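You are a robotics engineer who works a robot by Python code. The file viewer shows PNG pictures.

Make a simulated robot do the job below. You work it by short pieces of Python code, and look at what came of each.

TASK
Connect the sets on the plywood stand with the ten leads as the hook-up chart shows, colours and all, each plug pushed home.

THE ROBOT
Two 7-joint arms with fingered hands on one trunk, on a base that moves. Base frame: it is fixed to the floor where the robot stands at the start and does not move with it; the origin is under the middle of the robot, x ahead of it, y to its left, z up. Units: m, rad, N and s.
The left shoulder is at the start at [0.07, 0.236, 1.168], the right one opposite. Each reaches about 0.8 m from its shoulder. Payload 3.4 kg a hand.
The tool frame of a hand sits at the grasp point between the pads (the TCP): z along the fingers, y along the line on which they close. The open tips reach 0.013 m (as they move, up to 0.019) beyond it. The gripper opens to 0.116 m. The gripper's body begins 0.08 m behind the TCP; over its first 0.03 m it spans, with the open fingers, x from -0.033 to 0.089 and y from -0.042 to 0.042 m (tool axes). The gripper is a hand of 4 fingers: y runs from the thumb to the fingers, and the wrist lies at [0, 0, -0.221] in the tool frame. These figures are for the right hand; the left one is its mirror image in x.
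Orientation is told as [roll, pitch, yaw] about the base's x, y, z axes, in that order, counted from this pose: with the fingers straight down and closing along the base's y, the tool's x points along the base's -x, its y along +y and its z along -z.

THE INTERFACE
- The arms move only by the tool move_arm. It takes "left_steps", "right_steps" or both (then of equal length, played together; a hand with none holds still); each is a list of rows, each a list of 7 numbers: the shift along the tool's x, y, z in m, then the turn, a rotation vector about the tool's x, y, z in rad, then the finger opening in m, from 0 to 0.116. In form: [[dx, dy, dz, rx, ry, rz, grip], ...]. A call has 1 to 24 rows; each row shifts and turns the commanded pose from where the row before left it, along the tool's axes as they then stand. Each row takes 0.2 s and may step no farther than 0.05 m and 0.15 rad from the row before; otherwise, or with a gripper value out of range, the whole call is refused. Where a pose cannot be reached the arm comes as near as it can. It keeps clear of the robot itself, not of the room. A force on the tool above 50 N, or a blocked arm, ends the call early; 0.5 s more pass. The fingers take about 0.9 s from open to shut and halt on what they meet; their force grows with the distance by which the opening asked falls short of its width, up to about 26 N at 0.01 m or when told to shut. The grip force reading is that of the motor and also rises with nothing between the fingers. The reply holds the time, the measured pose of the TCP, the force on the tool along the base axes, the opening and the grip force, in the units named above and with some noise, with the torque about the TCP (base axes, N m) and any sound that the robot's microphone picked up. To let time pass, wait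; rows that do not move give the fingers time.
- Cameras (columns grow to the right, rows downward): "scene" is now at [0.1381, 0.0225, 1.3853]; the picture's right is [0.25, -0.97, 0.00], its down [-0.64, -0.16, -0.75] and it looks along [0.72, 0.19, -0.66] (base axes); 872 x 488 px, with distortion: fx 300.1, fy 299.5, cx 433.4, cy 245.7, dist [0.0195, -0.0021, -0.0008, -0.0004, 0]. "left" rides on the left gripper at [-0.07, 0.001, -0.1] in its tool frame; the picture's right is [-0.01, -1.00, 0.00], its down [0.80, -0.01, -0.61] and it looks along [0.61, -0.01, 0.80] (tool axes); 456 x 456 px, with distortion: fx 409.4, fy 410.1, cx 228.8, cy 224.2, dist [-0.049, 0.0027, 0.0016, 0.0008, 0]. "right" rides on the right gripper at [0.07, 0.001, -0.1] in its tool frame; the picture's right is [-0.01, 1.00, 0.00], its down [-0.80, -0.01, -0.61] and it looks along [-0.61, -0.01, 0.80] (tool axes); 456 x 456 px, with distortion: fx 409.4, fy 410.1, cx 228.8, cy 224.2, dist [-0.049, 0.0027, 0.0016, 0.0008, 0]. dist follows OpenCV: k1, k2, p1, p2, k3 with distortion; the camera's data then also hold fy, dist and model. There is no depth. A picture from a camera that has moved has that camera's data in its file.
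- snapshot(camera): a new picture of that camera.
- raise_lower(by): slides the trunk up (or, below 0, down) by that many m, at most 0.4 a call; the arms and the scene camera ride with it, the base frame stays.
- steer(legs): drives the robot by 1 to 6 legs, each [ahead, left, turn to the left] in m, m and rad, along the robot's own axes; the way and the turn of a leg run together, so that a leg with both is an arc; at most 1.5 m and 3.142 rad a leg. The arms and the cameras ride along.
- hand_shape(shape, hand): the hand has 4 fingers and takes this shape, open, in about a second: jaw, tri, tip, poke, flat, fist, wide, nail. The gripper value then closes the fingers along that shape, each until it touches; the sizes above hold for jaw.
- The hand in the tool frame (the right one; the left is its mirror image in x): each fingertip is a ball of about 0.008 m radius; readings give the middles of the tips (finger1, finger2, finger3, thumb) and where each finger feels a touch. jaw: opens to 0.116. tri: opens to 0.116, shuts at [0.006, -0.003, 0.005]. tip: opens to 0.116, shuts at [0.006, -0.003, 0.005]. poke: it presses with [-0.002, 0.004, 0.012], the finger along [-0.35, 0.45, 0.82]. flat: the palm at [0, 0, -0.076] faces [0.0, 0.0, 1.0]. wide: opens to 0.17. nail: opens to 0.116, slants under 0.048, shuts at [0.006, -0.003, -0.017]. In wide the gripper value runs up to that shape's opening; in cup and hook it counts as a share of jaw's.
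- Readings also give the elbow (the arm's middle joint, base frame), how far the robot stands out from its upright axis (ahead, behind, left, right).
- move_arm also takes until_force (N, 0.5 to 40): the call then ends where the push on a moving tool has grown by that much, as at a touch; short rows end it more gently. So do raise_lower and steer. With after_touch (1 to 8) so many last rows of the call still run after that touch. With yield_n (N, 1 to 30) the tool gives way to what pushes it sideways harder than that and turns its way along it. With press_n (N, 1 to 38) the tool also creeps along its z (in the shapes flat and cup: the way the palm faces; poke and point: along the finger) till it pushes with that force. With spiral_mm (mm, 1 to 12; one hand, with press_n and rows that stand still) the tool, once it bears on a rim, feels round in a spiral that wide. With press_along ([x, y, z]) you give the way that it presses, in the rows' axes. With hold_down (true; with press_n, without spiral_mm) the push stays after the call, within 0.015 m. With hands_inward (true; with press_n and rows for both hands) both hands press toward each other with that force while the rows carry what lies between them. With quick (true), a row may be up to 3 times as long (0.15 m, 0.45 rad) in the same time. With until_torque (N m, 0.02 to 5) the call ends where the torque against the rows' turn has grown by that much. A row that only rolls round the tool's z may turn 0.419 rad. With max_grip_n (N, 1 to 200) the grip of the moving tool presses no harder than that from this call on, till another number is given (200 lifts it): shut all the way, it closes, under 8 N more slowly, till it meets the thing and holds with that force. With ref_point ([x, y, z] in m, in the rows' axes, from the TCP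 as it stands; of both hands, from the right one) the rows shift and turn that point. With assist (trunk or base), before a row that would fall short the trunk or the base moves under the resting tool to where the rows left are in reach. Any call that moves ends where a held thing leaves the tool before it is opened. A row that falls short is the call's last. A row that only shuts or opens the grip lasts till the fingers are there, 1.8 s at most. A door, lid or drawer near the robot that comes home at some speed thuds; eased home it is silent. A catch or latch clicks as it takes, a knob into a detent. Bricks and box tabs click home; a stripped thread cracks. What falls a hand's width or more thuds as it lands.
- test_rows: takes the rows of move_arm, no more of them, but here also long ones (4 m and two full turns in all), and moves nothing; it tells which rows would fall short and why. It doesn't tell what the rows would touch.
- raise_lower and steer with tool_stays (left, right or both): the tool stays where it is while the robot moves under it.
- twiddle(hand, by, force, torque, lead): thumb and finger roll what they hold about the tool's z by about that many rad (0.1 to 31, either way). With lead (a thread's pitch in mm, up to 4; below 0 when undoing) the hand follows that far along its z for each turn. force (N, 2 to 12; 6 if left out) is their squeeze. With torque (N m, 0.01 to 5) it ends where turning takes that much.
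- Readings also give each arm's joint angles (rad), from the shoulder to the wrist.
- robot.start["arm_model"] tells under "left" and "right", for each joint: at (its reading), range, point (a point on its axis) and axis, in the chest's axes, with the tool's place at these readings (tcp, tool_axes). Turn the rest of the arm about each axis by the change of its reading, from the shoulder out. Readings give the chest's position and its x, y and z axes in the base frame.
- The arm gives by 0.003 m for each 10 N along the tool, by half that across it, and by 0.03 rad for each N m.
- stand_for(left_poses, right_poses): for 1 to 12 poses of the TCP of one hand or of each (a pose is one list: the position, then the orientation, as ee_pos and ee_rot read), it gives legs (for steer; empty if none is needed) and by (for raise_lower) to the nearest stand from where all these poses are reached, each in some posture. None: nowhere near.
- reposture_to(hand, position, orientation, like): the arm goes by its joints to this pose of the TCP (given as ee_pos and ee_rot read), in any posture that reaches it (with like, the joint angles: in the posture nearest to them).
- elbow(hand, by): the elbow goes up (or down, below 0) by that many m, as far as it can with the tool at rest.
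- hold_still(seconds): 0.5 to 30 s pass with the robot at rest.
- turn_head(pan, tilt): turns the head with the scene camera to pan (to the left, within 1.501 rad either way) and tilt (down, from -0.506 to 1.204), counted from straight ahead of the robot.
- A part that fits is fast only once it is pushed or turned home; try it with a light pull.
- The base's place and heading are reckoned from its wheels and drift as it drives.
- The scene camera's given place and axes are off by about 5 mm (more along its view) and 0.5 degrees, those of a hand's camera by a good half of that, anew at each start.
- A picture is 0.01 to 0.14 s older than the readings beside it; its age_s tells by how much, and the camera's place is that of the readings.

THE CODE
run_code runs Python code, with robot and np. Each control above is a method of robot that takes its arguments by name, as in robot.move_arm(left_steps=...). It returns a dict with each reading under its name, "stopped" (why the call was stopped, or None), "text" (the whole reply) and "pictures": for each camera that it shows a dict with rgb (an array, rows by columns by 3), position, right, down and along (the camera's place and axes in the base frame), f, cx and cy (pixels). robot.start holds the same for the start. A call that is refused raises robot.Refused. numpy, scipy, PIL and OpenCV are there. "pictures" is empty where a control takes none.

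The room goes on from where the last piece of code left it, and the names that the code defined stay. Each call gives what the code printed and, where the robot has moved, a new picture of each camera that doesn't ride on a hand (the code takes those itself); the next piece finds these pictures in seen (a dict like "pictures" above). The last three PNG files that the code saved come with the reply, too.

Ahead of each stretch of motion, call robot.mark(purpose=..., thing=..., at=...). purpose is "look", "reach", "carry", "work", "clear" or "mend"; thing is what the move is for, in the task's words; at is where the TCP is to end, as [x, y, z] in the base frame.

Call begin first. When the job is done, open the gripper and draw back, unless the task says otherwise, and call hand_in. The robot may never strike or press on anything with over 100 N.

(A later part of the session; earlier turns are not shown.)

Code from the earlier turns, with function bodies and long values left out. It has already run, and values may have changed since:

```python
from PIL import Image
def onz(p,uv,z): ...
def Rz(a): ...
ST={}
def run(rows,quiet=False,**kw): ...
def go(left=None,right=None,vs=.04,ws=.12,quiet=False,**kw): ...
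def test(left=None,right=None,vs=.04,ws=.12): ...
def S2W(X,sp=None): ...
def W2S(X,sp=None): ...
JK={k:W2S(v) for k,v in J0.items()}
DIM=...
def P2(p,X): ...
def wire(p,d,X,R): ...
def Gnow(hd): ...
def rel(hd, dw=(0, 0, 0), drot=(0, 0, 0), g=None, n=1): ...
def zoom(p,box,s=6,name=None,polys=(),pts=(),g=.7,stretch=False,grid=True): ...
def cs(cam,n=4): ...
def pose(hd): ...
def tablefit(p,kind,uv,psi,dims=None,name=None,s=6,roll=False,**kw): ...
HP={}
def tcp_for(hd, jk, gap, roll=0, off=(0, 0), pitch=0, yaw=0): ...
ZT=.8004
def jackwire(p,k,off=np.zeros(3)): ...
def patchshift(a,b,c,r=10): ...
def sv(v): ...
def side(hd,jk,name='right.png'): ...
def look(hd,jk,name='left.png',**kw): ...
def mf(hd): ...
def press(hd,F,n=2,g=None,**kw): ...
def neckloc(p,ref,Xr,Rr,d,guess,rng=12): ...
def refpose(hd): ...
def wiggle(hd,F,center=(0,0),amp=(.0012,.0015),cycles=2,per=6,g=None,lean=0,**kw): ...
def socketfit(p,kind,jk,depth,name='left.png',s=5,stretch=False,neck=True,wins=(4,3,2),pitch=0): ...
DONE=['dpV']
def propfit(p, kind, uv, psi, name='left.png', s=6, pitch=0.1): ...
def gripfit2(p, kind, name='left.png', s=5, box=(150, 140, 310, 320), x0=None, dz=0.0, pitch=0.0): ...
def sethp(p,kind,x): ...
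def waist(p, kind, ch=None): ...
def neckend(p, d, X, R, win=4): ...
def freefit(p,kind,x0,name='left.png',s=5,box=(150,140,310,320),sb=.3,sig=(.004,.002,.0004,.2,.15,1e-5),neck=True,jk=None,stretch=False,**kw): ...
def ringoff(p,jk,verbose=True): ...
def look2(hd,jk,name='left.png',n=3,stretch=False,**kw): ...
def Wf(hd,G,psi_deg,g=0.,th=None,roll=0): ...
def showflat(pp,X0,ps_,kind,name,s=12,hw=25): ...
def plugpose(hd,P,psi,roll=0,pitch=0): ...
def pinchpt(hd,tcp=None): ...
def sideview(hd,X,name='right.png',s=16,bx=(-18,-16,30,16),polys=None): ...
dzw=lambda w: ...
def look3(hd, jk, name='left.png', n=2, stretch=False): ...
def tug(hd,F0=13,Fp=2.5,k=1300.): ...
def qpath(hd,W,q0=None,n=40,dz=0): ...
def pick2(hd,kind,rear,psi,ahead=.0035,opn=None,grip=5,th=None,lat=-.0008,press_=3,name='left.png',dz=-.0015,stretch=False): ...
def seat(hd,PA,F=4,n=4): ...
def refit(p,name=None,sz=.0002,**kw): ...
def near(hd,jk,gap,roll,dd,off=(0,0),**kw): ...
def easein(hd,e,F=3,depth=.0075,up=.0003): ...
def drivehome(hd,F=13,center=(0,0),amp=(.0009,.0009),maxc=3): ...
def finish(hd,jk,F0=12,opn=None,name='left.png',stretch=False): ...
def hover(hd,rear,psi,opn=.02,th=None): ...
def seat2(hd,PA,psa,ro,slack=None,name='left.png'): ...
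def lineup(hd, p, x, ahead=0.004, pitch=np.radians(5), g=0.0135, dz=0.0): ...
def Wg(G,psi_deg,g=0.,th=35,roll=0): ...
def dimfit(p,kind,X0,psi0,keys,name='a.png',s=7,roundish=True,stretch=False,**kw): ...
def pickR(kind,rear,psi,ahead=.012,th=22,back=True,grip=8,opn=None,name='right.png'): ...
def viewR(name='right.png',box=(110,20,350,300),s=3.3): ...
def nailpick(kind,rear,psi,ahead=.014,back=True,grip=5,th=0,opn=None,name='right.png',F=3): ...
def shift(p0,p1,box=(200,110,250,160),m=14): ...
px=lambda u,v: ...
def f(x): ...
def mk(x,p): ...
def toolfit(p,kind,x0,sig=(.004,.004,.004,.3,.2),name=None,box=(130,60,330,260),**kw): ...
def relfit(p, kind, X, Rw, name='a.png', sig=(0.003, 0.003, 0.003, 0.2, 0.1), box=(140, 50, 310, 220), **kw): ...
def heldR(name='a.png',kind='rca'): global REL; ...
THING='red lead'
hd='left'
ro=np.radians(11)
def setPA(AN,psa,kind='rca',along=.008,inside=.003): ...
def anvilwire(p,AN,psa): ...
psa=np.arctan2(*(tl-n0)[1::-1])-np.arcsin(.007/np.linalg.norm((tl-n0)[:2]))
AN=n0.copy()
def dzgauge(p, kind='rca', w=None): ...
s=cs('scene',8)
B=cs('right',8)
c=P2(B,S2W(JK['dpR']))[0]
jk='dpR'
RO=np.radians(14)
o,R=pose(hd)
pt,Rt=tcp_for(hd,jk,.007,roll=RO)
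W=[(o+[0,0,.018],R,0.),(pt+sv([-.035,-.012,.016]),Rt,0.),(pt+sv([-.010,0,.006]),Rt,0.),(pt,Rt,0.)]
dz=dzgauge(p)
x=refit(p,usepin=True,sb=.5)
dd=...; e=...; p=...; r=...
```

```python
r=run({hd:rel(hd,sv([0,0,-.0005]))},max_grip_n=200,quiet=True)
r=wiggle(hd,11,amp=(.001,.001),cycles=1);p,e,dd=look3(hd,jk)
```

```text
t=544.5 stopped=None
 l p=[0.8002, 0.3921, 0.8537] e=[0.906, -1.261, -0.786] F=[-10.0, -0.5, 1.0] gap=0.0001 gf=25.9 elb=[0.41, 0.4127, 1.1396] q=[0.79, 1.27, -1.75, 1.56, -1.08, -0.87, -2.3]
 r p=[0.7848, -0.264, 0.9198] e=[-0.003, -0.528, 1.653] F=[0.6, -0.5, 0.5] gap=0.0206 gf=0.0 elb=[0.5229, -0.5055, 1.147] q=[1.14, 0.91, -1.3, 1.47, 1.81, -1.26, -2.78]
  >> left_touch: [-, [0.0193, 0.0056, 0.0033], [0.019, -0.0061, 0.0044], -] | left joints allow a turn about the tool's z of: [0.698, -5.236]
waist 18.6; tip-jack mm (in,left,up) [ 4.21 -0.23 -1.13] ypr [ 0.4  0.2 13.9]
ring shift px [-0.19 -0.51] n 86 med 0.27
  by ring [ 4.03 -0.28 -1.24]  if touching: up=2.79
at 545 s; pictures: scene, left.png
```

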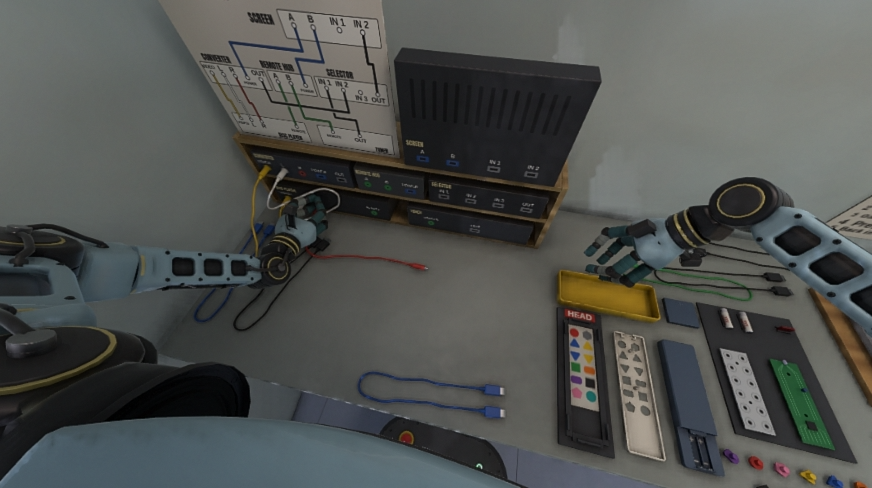

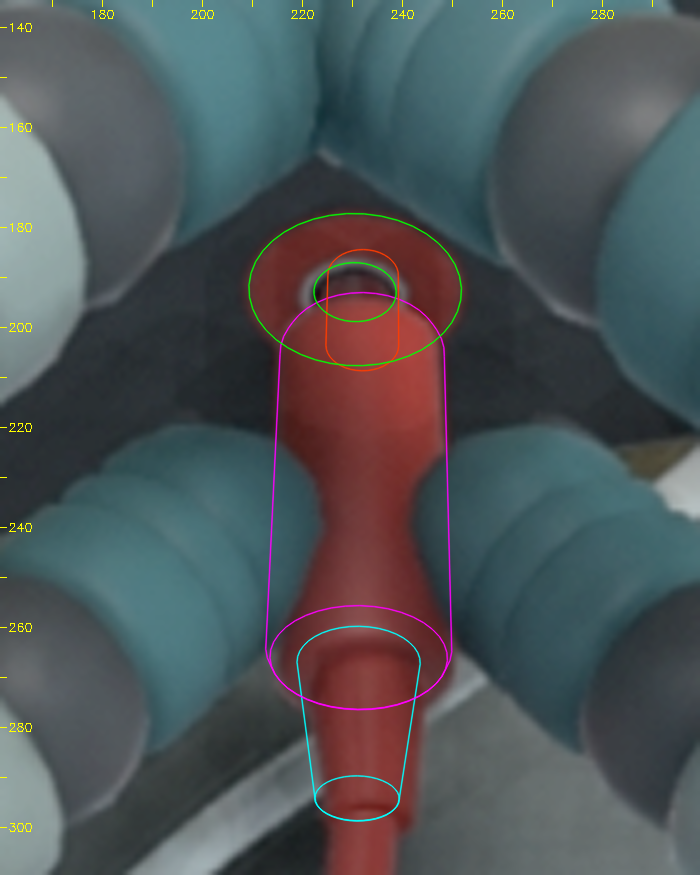

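```python
r=drivehome(hd,13,center=(0,.0012),maxc=2);print(r.get('left_touch'));p,e,dd=look3(hd,jk)
```

```text
546.2 [-12.4, -1.8, 1.1] [-22.5 152.5 836.2] None None
547.9 [-9.5, -0.3, 0.5] [-19.1 151.6 837.4] snap None
[None, [0.0194, 0.0056, 0.0046], [0.0195, -0.006, 0.0042], None]
waist 18.3; tip-jack mm (in,left,up) [ 9.59 -0.13  0.1 ] ypr [ 0.3  0.2 13.9]
ring shift px [ 0.32 -2.7 ] n 72 med 0.26
  by ring [ 8.66  0.08 -0.34]  if touching: up=8.88
at 548 s; pictures: scene, left.png
```

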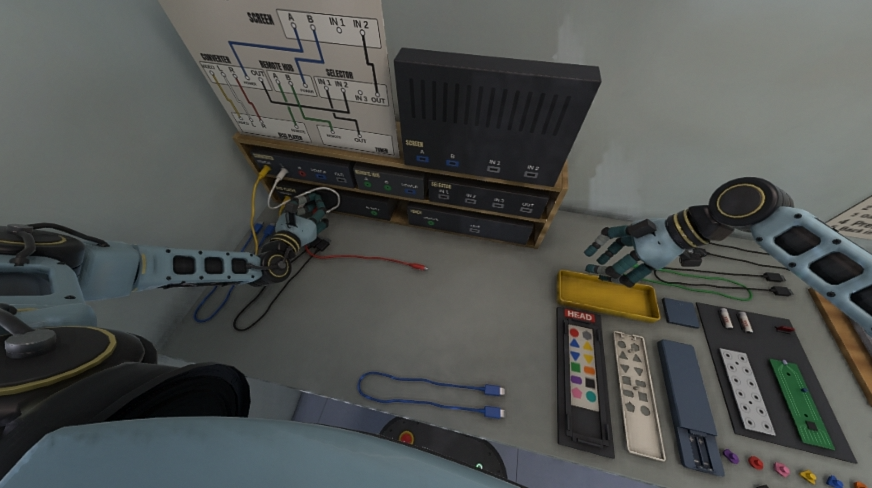

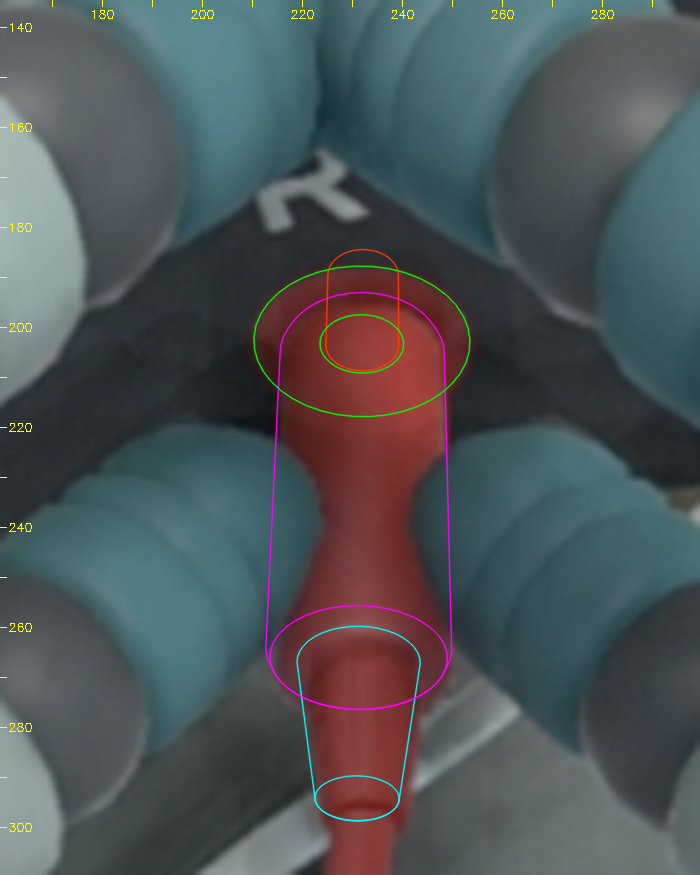

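```python
r=press(hd,13,n=3,quiet=True);print(r['left_wrist_force'],np.round(W2S(Gnow(hd))*1e3,1),r.get('heard'),r.get('left_touch'))
p,e,dd=look3(hd,jk,name='a.png');zoom(p,(195,175,270,235),12,'a.png',stretch=True)
F0=-r['left_wrist_force'][0]
p=finish(hd,jk,F0)
```

```text
[-12.4, -1.7, 1.0] [-18.6 152.  837.3] None [None, [0.0193, 0.0051, 0.0041], [0.0195, -0.0057, 0.0043], None]
waist 18.4; tip-jack mm (in,left,up) [10.05  0.2   0.02] ypr [ 0.3  0.2 13.9]
ring shift px [-0.15 -1.87] n 74 med 0.26
  by ring [ 9.39  0.21 -0.3 ]  if touching: up=9.72
pull (in,left,up) N [1.6 0.9 2.3] None
None 550.9
edges 150 med 0.18 outl 0.01 bias -0.07; ring [1.215  0.9012] DEPTH 8.36 of 8.5 yaw 0.6 pitch -2.7
  G from rear face (ahead,left,up) mm [6.59 0.22 0.61]  G from socket axis [-22.26  -0.02  -0.42]
at 551 s; pictures: scene, a.png, left.png
```

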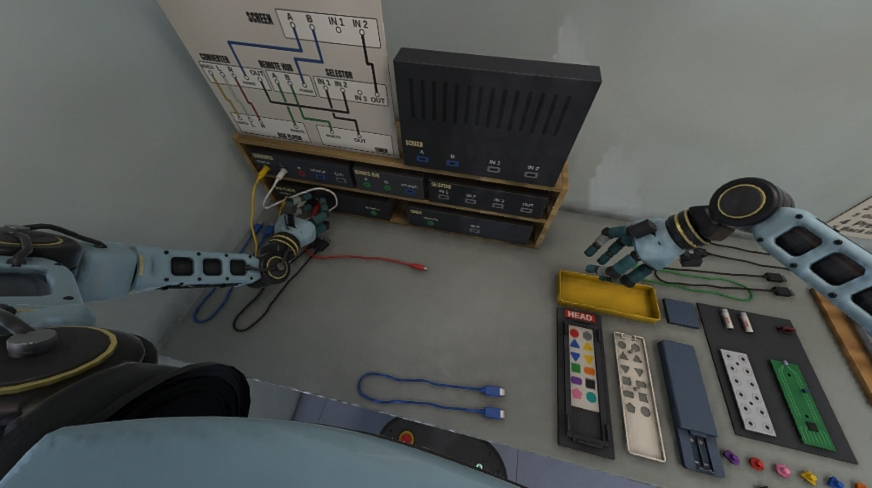

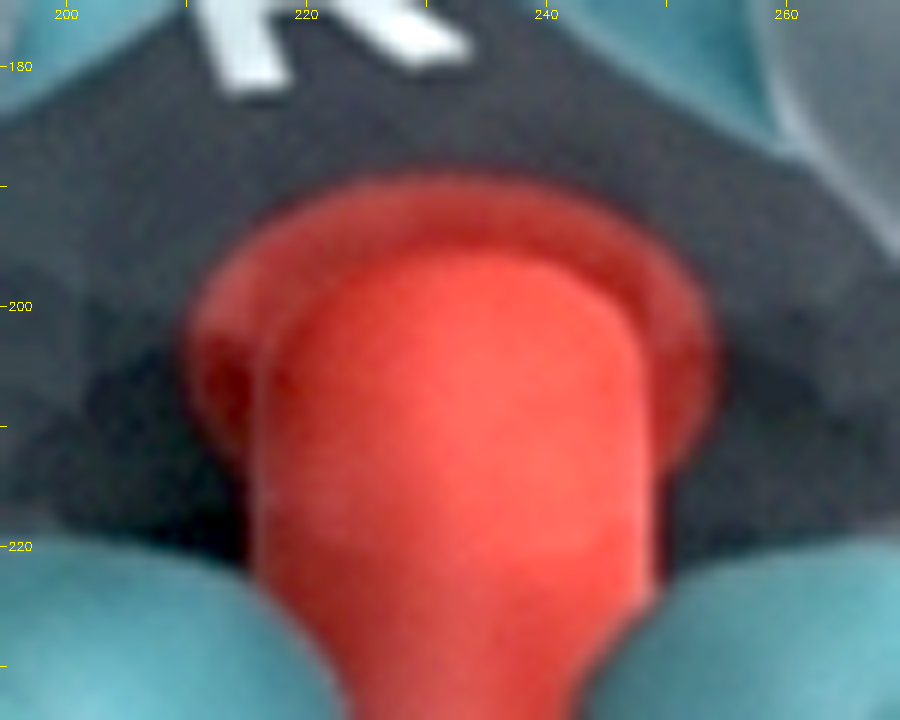

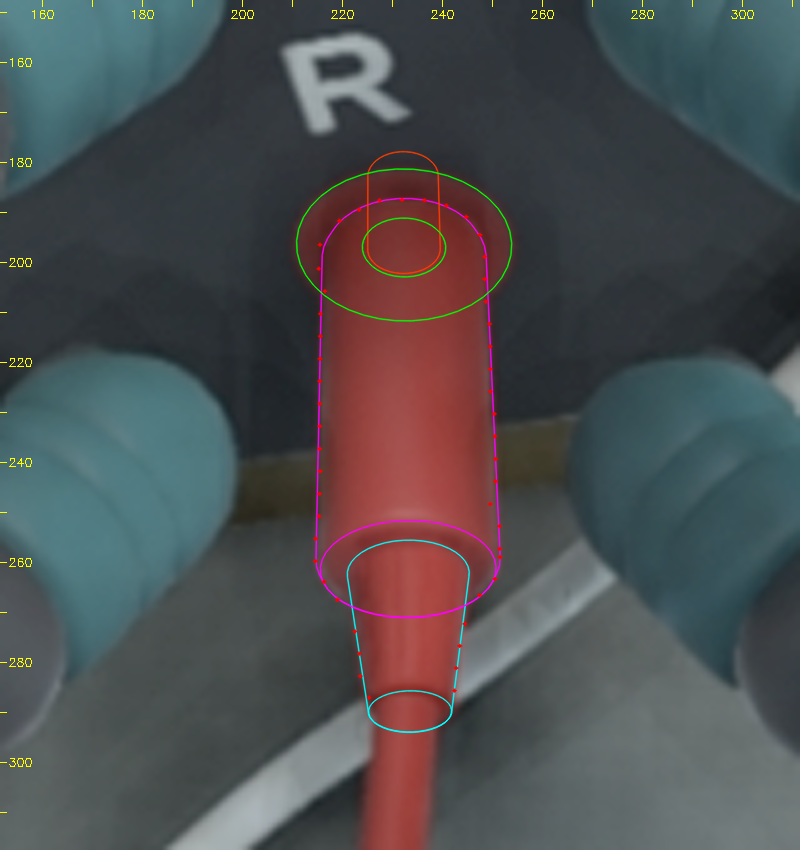

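```python
DONE.append('dpR')
s=cs('scene',8)
Xr=onz(s,(413,266.5),ZT+.006);Xf=onz(s,(425,268),ZT+.006);pb=np.arctan2(*(Xf-Xr)[1::-1])
XB,pb=tablefit(s,'rca',(413.5,266.5),pb,wins=(2,1.5,1.5));zoom(s,(400,255,440,280),20,'a.png',wire(s,DIM['rca'],XB,Rz(pb)))
o,R=pose(hd);Wh=hover(hd,XB,pb)
def backoff(hd,g=.02):
    o,R=pose(hd);return [(o+sv([-.025,0,.004]),R,g),(o+sv([-.07,-.005,.03]),R,g)]
W=backoff(hd)+[Wf(hd,[.70,.25,.89],-40,.02),Wh]
r=test(left=W)
```

```text
edges 19 med 0.23 outl 0.00 bias 0.05; rca rear [0.7358 0.1067 0.8065] psi -86.1
17 rows: every row is in reach
left fingertips at the last pose, as now bent (base frame): [[0.752, 0.106, 0.867], [0.752, 0.117, 0.83], [0.714, 0.114, 0.83], [0.716, 0.104, 0.866]]
at 551 s; pictures: scene, a.png
```

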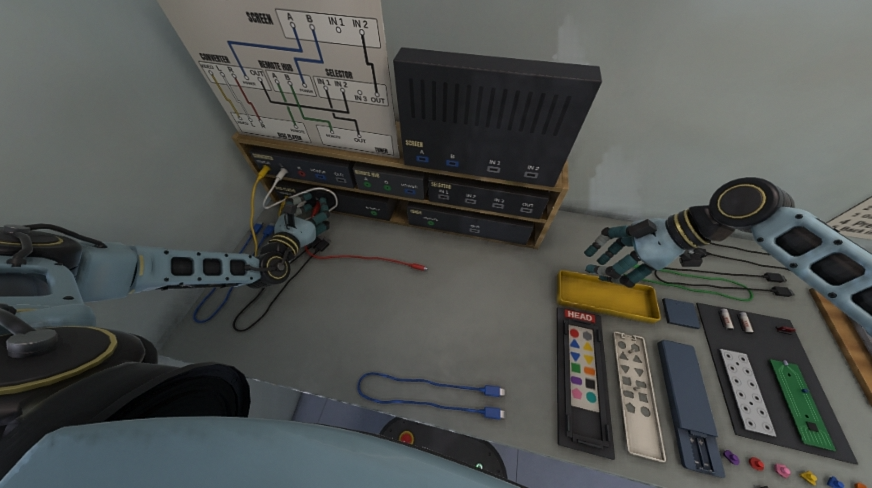

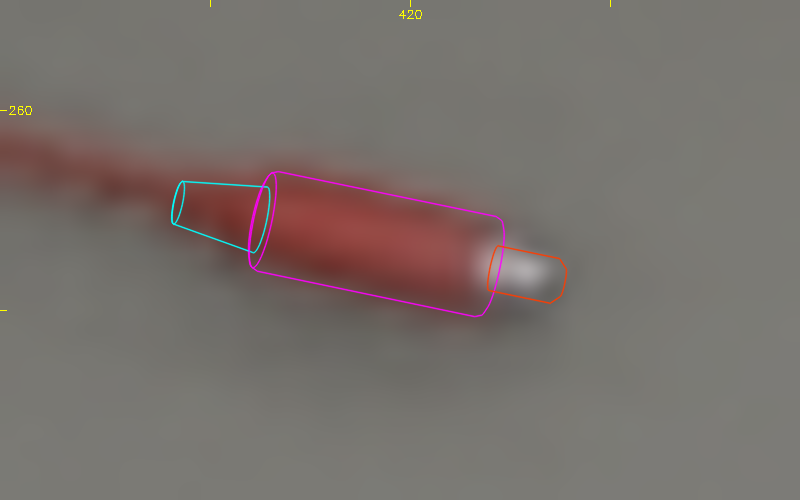

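```python
robot.mark(purpose='reach',thing=THING,at=Wh[0].tolist())
r=go(left=W,vs=.035)
p=cs('left',4);c=P2(p,XB)[0];X1,p1=tablefit(p,'rca',c,pb,name='left.png',wins=(12,9,7,5,3,2,1.5))
```

```text
t=555.0 stopped=None
 l p=[0.7342, 0.1153, 0.8484] e=[0.026, -1.262, -1.533] F=[0.3, -0.4, -0.2] gap=0.0213 gf=0.0 elb=[0.5248, 0.3556, 1.1473] q=[1.31, 0.86, -2.27, 1.2, -2.86, -1.1, -0.87]
 r p=[0.7848, -0.2643, 0.9191] e=[-0.003, -0.528, 1.653] F=[-0.4, -0.8, -0.6] gap=0.0206 gf=0.1 elb=[0.5175, -0.5094, 1.1505] q=[1.14, 0.92, -1.3, 1.48, 1.81, -1.25, -2.78]
  >> left joints allow a turn about the tool's z of: [2.094, -4.014]
edges 127 med 0.17 outl 0.07 bias -0.47; rca rear [0.735  0.106  0.8065] psi -87.7
at 555 s; pictures: scene, left.png
```

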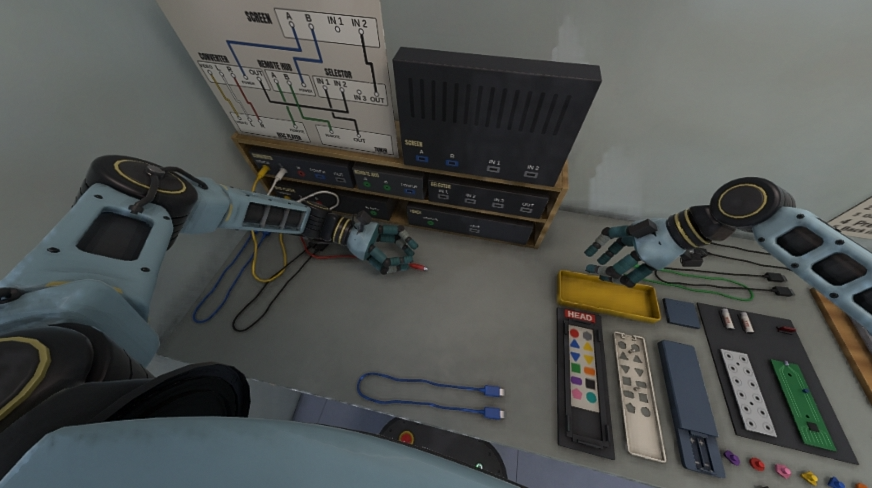

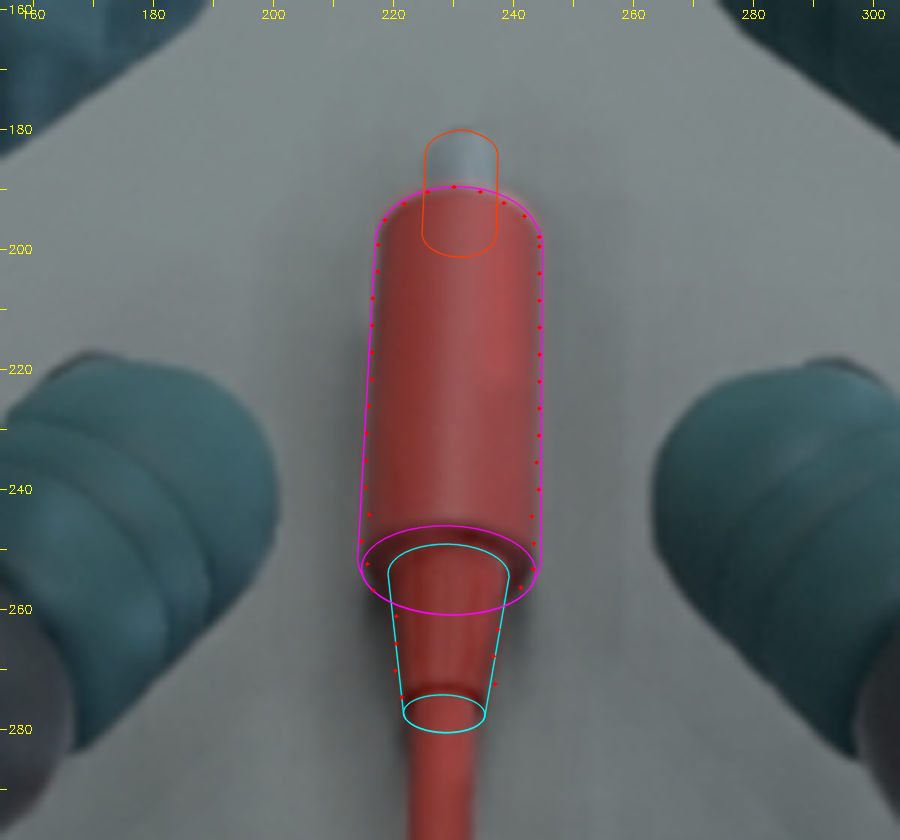

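```python
p=pick2(hd,'rca',X1,p1,ahead=.0045,th=np.radians(75),press_=5)
print(ST['left_ee_rot'],ST['left_joint angles']);dz=dzgauge(p)
```

```text
off [-3.2 -1.6  0. ] G [0.7339 0.102  0.8065] [0.0, 0.4, 3.9] [None, [0.0198, 0.0071, 0.0048], [0.0195, -0.0058, 0.0058], None] [[-0.0192, 0.0065, 0.0045], [0.0185, 0.0122, 0.0045], [0.0184, -0.0117, 0.0043], [-0.0188, -0.0054, 0.0036]] 558.7
waist 28.6
neck -2.25 0.199; edges 116 med 0.25 outl 0.03 bias -0.43; left rca ahead,left,dz mm [ 3.88  0.26 -2.05] ypr [-1.1  1.6 -0. ]
[-0.02, -1.301, -1.508] [1.197, 0.761, -2.234, 1.049, -2.81, -1.18, -0.899]
waist 28.6 half-gap 11.95 -> dz -0.4 touch [None, [0.0198, 0.0071, 0.0048], [0.0195, -0.0058, 0.0058], None]
at 559 s; pictures: scene, left.png
```

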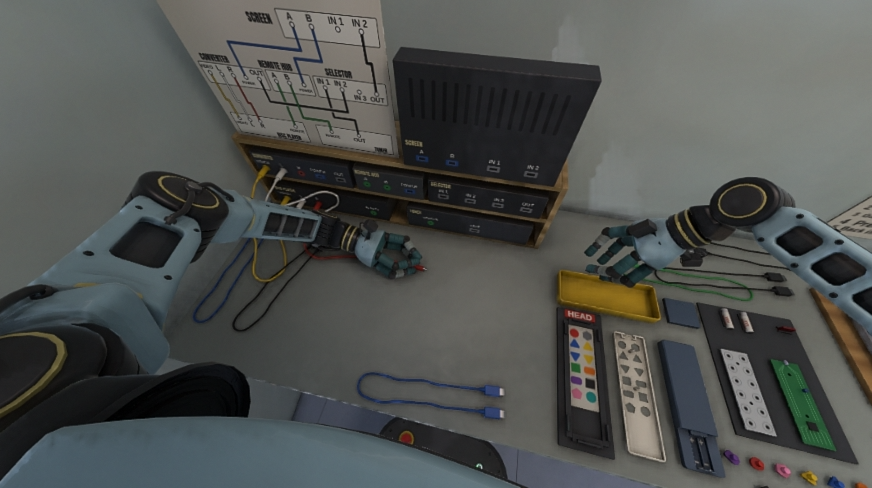

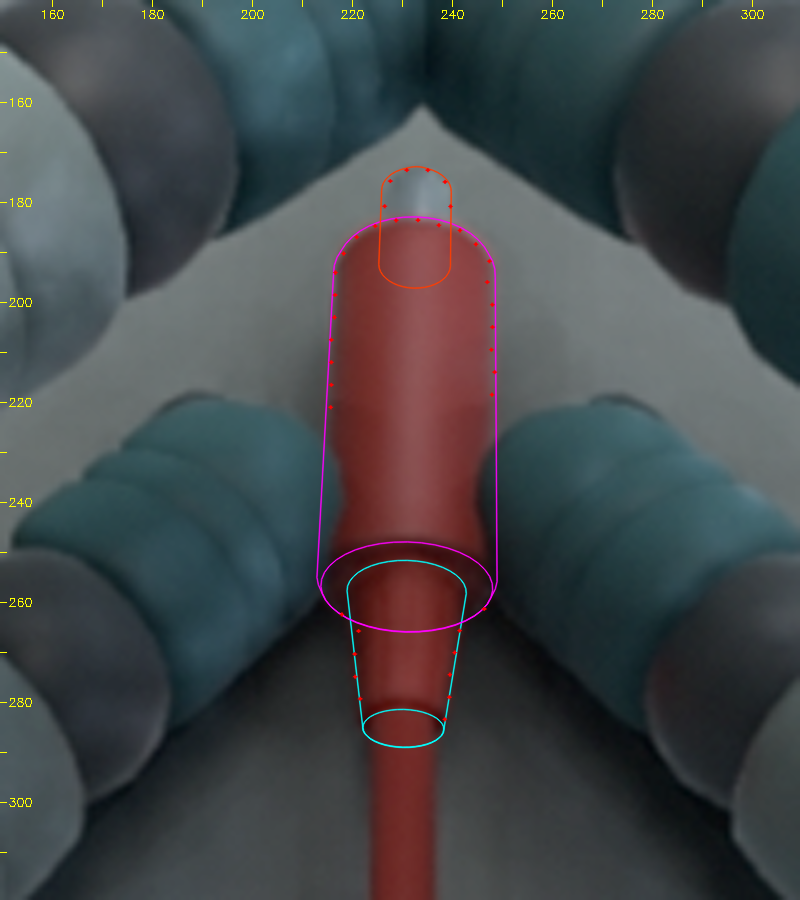

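```python
HP[hd]['f'][2]=-.001;x=refit(p,usepin=True,sb=.5)
jk='cvR';pt,Rt=tcp_for(hd,jk,.007,roll=RO);o,R=pose(hd)
W=[(o+[0,.002,.015],R,0.),plugpose(hd,[.725,.17,.85],np.radians(-60),0)+(0.,),plugpose(hd,[.715,.28,.885],np.radians(-25),RO/2)+(0.,)]
robot.mark(purpose='carry',thing=THING,at=pt.tolist())
r=go(left=W,vs=.025,ws=.1);print(r['left_fingertips'])
p=cs(hd,4);dz=dzgauge(p);x=refit(p,usepin=True,sb=.5,name='left.png')
```

```text
neck -3.625 -0.260; edges 115 med 0.22 outl 0.06 bias -0.39; left rca ahead,left,dz mm [ 4.1   0.29 -1.02] ypr [-1.2  4.1 -0. ]
t=561.9 stopped=None
 l p=[0.7139, 0.2818, 0.9028] e=[0.441, -1.303, -0.851] F=[0.7, 0.4, -0.4] gap=0.0028 gf=4.8 elb=[0.3437, 0.4355, 1.202] q=[1.05, 1.62, -2.03, 1.96, -1.79, -0.66, -1.86]
 r p=[0.7851, -0.264, 0.9188] e=[-0.003, -0.528, 1.653] F=[-0.3, 0.4, 0.6] gap=0.0206 gf=0.1 elb=[0.5199, -0.5061, 1.1479] q=[1.14, 0.91, -1.3, 1.48, 1.81, -1.26, -2.78]
  >> left_touch: [-, [0.0204, 0.0066, 0.0045], [0.0206, -0.0062, 0.0053], -] | left joints allow a turn about the tool's z of: [1.047, -4.712]
[[-0.0192, 0.0065, 0.0045], [0.0185, 0.0122, 0.0045], [0.0194, -0.012, 0.0038], [-0.0188, -0.0054, 0.0036]]
waist 24.8 half-gap 12.10 -> dz -3.7 touch [None, [0.0204, 0.0066, 0.0045], [0.0206, -0.0062, 0.0053], None]
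neck -1.25 -0.224; edges 116 med 0.32 outl 0.02 bias -0.60; left rca ahead,left,dz mm [ 4.93  0.39 -1.05] ypr [-0.2  3.1 -0. ]
at 562 s; pictures: scene, left.png
```

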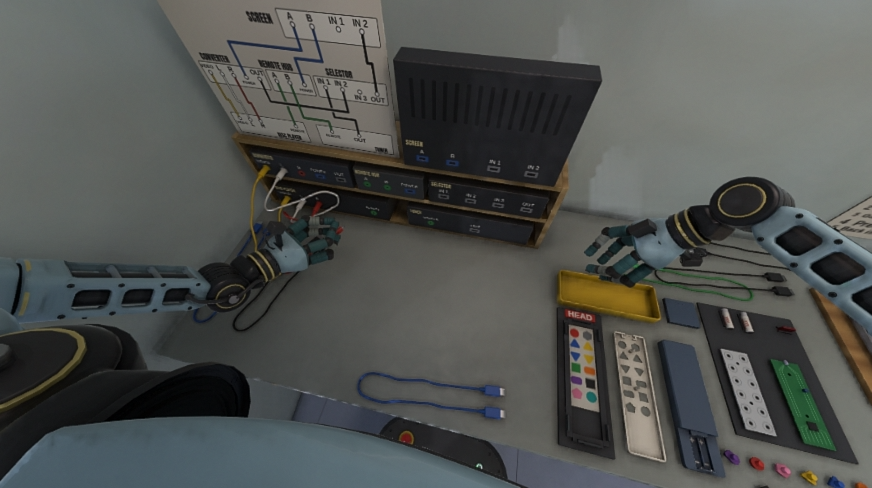

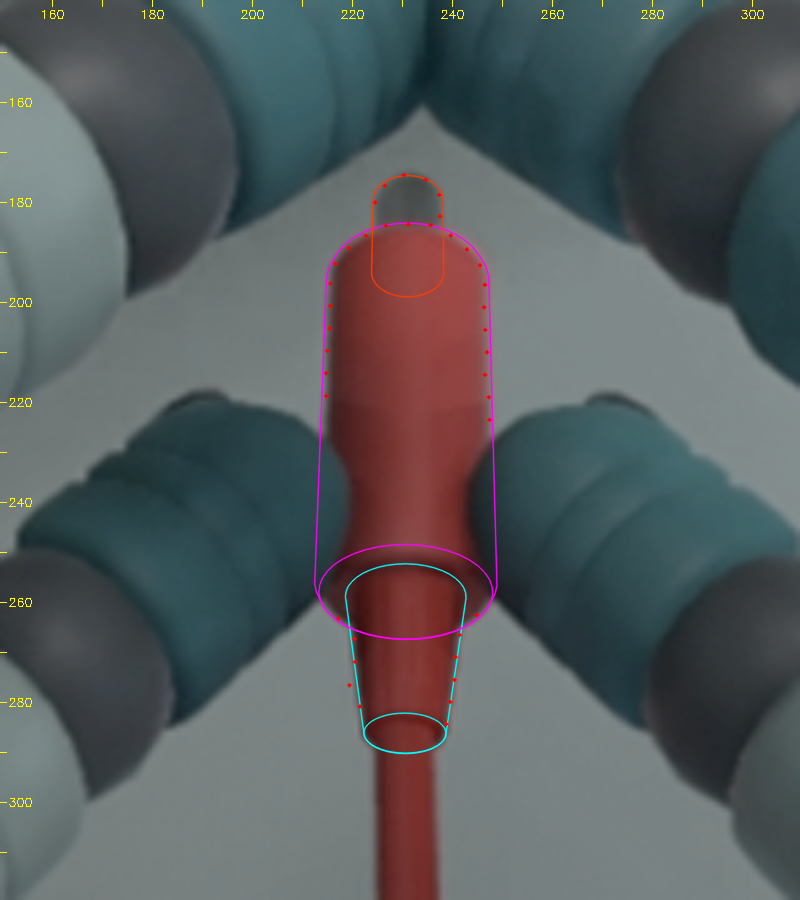

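```python
HP[hd]['f'][2]=-.0028;x=refit(p,usepin=True,sb=.5)
PA=setPA(AN,psa);T1,R1=plugpose(hd,PA+[0,0,.007],psa,ro)
W=[plugpose(hd,PA+[-.004,-.012,.028],psa,ro)+(0.,),(T1,R1,0.)]
robot.mark(purpose='carry',thing=THING,at=T1.tolist())
r=go(left=W,vs=.018,ws=.1,quiet=True);print(Gnow(hd),r['left_touch'])
p=cs(hd,4);dzgauge(p);x=refit(p,usepin=True,sb=.5)
zoom(p,(130,140,330,340),4.5,'left.png',wire(p,DIM['hdmi'],AN*[1,1,0]+[0,0,ZT+.0052],Rz(psa)),stretch=True)
```

```text
neck -1.25 -0.219; edges 115 med 0.28 outl 0.02 bias -0.45; left rca ahead,left,dz mm [ 3.86  0.36 -2.8 ] ypr [-0.1  2.1 -0. ]
[0.717  0.3369 0.8255] [None, [0.0199, 0.0056, 0.005], [0.0194, -0.0063, 0.0049], None]
waist 24.1 half-gap 12.10 -> dz -6.0 touch [None, [0.0199, 0.0056, 0.005], [0.0194, -0.0063, 0.0049], None]
neck -3.125 -0.183; edges 104 med 0.18 outl 0.05 bias -0.63; left rca ahead,left,dz mm [ 3.93  0.69 -2.82] ypr [-0.7  2.8 -0. ]
at 564 s; pictures: scene, left.png
```

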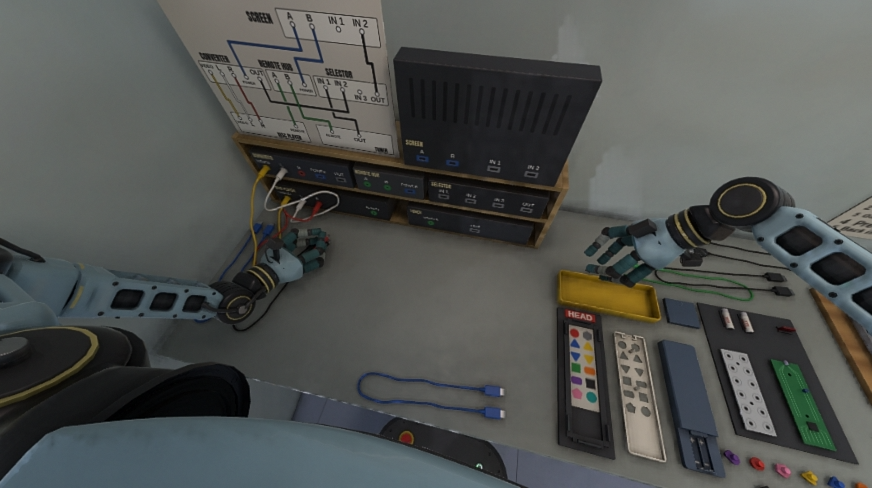

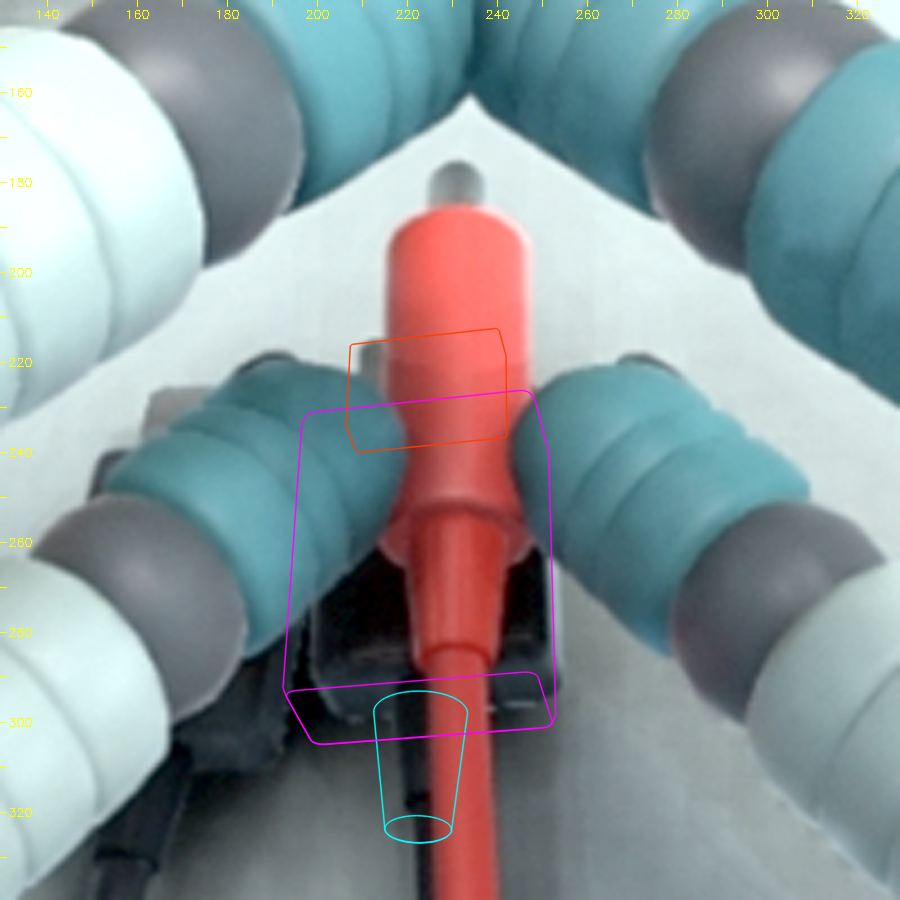

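```python
AN=AN+Rz(psa)@[.0017,-.0015,0]
def recentre(hd,PA,psa,ro,gz,slack,grip=10):
    robot.mark(purpose='work',thing=THING,at=plugpose(hd,PA,psa,ro)[0].tolist())
    T,R=plugpose(hd,PA+[0,0,.0004],psa,ro)
    r=go(**{hd:[(T+[0,0,.003],R,0.),(T,R,0.)]},vs=.005,ws=.04,quiet=True);print('rest',Gnow(hd),np.round((PA-pinchpt(hd))*1e3,1),r[hd+'_wrist_force'])
    r=run({hd:[[0,0,0,0,0,0,slack]]+rel(hd,(0,0,gz-Gnow(hd)[2]),g=slack,n=2)},quiet=True);e=gz-Gnow(hd)[2];print('sunk',Gnow(hd),r[hd+'_wrist_force'],r.get(hd+'_touch'))
    rows=(rel(hd,(0,0,e),g=slack)+rel(hd,(0,0,0),g=slack) if abs(e)>.0006 else [])+[[0,0,0,0,0,0,0.]]*2
    r=run({hd:rows},max_grip_n=grip,quiet=True);print('shut',Gnow(hd),r[hd+'_wrist_force'],r[hd+'_gripper_force'],r['t'])
    return cs(hd,4)
PA=setPA(AN,psa);PA[2]=.8172
p=recentre(hd,PA,psa,ro,.8167,.0105);dz=dzgauge(p)
x=freefit(p,'rca',[.0045,0,0,0,.03],sig=(.003,.002,.0003,.1,.15),sb=.5,usepin=True);sethp(p,'rca',x)
```

```text
rest [0.717  0.3334 0.8199] [-0.3  0.9 -0. ] [-0.1, -1.8, 0.2]
sunk [0.7177 0.3328 0.8179] [0.0, -0.4, 0.2] None
shut [0.7164 0.3327 0.8147] [0.1, 0.7, 1.2] 10.3 567.9
waist 29.2 half-gap 10.65 -> dz 1.6 touch [None, [0.0184, 0.0075, 0.0035], [0.0178, -0.0061, 0.004], None]
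neck None 0.000; edges 96 med 0.22 outl 0.11 bias -0.34; left rca ahead,left,dz mm [3.28 0.45 0.01] ypr [ 2.  -0.9  0. ]
at 568 s; pictures: scene, left.png
```

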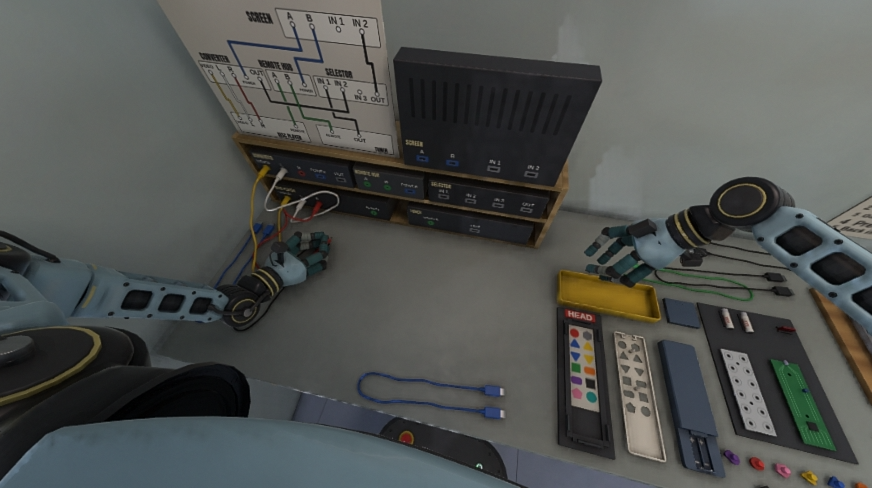

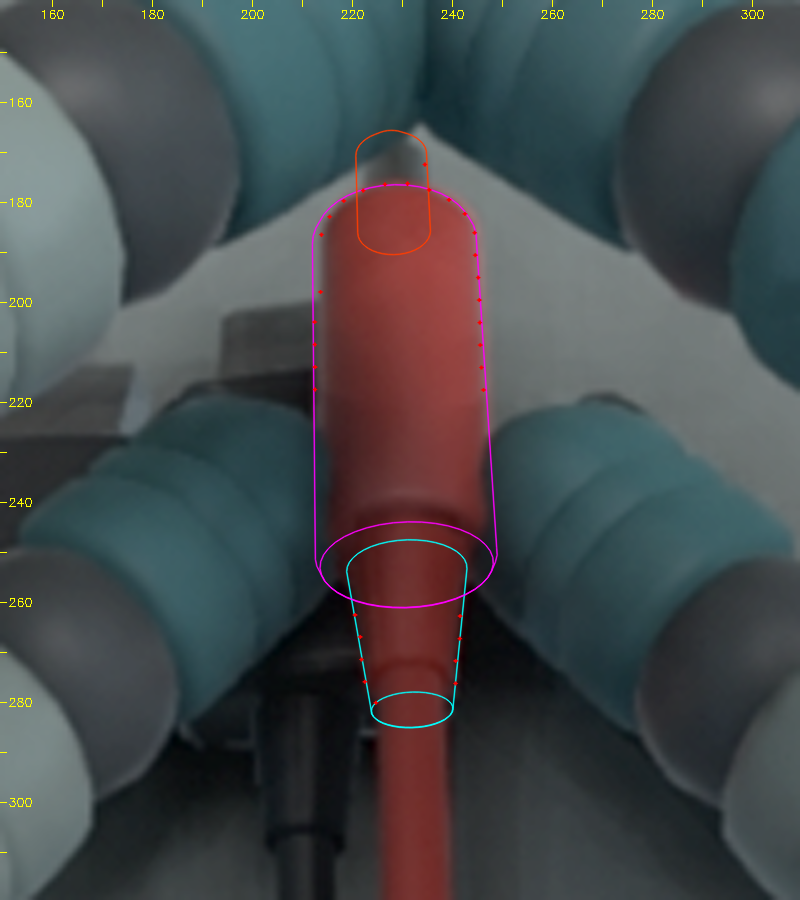

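```python
for dz_ in(.001,.002):
    x=freefit(p,'rca',[.002,0,dz_,0.03,.07],sig=(.003,.002,.0003,.1,.15),sb=.5,usepin=False)
sethp(p,'rca',x);print(ST['left_fingertips'])
```

```text
neck -3.875 0.101; edges 89 med 0.37 outl 0.11 bias -0.31; left rca ahead,left,dz mm [2.82 0.51 0.98] ypr [1.6 3.2 0. ]
neck None 0.000; edges 86 med 0.23 outl 0.08 bias -0.44; left rca ahead,left,dz mm [4.42 0.51 1.97] ypr [ 1.9  0.7 -0. ]
[[-0.0192, 0.005, 0.003], [0.0184, 0.0108, 0.0041], [0.0184, -0.0105, 0.0041], [-0.0194, -0.0059, 0.0031]]
at 568 s; pictures: left.png
```

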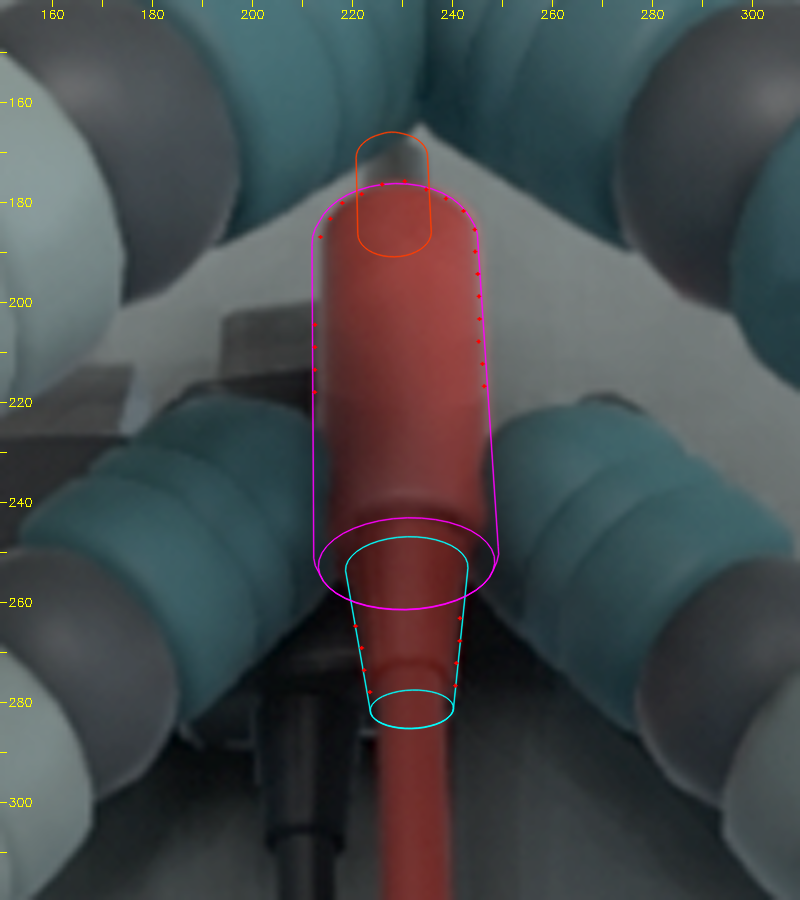

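```python
r=run({hd:[[0,0,0,0,0,0,.0105]]+rel(hd,Rz(psa)@[.0008,0,.0018],g=.0105,n=2)+[[0,0,0,0,0,0,0.]]*3},max_grip_n=10,quiet=True);print(Gnow(hd),r['left_wrist_force'],r['left_gripper_force'],r['left_fingertips'])
p=cs(hd,4);dz=dzgauge(p)
for x0 in([.004,0,0,0.02,.08],[.005,0,0,0.02,.03]):x=freefit(p,'rca',x0,sig=(.003,.002,.0003,.1,.15),sb=.5,usepin=True)
sethp(p,'rca',x)
```

```text
[0.7168 0.3322 0.8175] [0.3, -0.7, -0.4] 10.2 [[-0.0191, 0.0056, 0.0044], [0.019, 0.0109, 0.0036], [0.0192, -0.0127, 0.0059], [-0.0185, -0.0057, 0.0043]]
waist 27.2 half-gap 11.80 -> dz -0.9 touch [None, [0.0182, 0.006, 0.0043], [0.0191, -0.0053, 0.0038], None]
neck -2.25 0.158; edges 108 med 0.43 outl 0.13 bias -0.61; left rca ahead,left,dz mm [ 3.06 -0.05  0.  ] ypr [ 2.3  4.3 -0. ]
neck -2.25 0.156; edges 108 med 0.38 outl 0.12 bias -0.60; left rca ahead,left,dz mm [ 3.08 -0.05  0.01] ypr [ 2.3  4.3 -0. ]
at 571 s; pictures: scene, left.png
```

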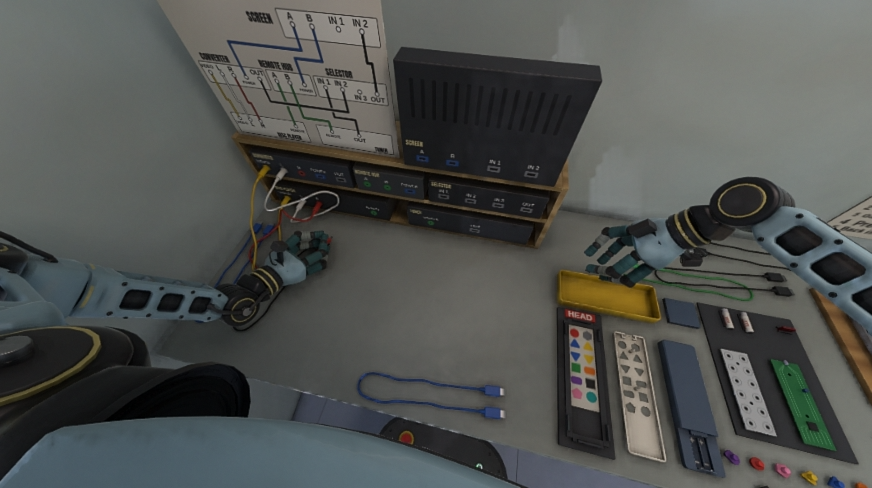

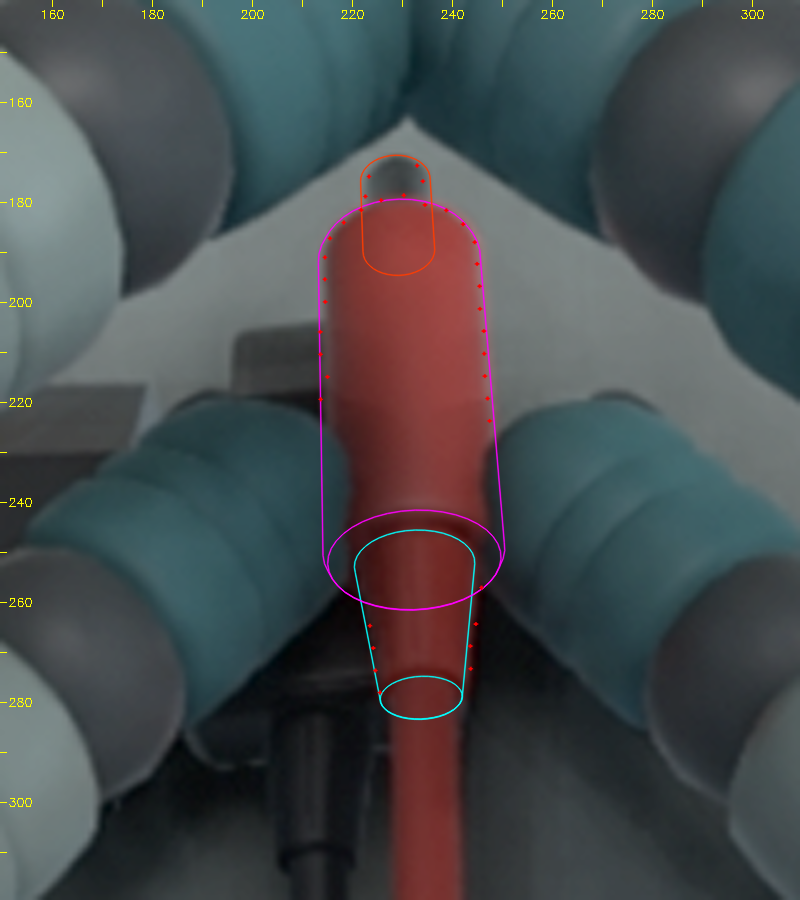

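```python
jk='cvR';o,R=pose(hd);pt,Rt=tcp_for(hd,jk,.007,roll=RO)
W=[(o+[0,0,.02],R,0.),(np.array([.725,.35,pt[2]-.012]),Rt,0.),(pt+sv([-.022,-.006,.005]),Rt,0.),(pt,Rt,0.)]
robot.mark(purpose='carry',thing=THING,at=pt.tolist())
r=go(left=W,vs=.018,ws=.08,quiet=True);print(r['left_wrist_force'])
p=cs(hd,4);dz=dzgauge(p);x=refit(p,usepin=True,sb=.5);p,e,dd=look3(hd,jk)
```

```text
[0.2, 0.2, 0.2]
waist 27.1 half-gap 11.80 -> dz -0.9 touch [None, [0.018, 0.0064, 0.0038], [0.0191, -0.0055, 0.0037], None]
neck -0.25 -0.050; edges 106 med 0.26 outl 0.08 bias 0.02; left rca ahead,left,dz mm [ 2.24 -0.1  -0.  ] ypr [ 1.7  3.8 -0. ]
waist 27.1; tip-jack mm (in,left,up) [-4.53  1.19 -0.43] ypr [-0.5 -0.4 13.5]
ring shift px [-0.09  1.22] n 15 med 0.14
  by ring [-4.1   1.08 -0.2 ]  if touching: up=-4.08
at 574 s; pictures: scene, left.png
```

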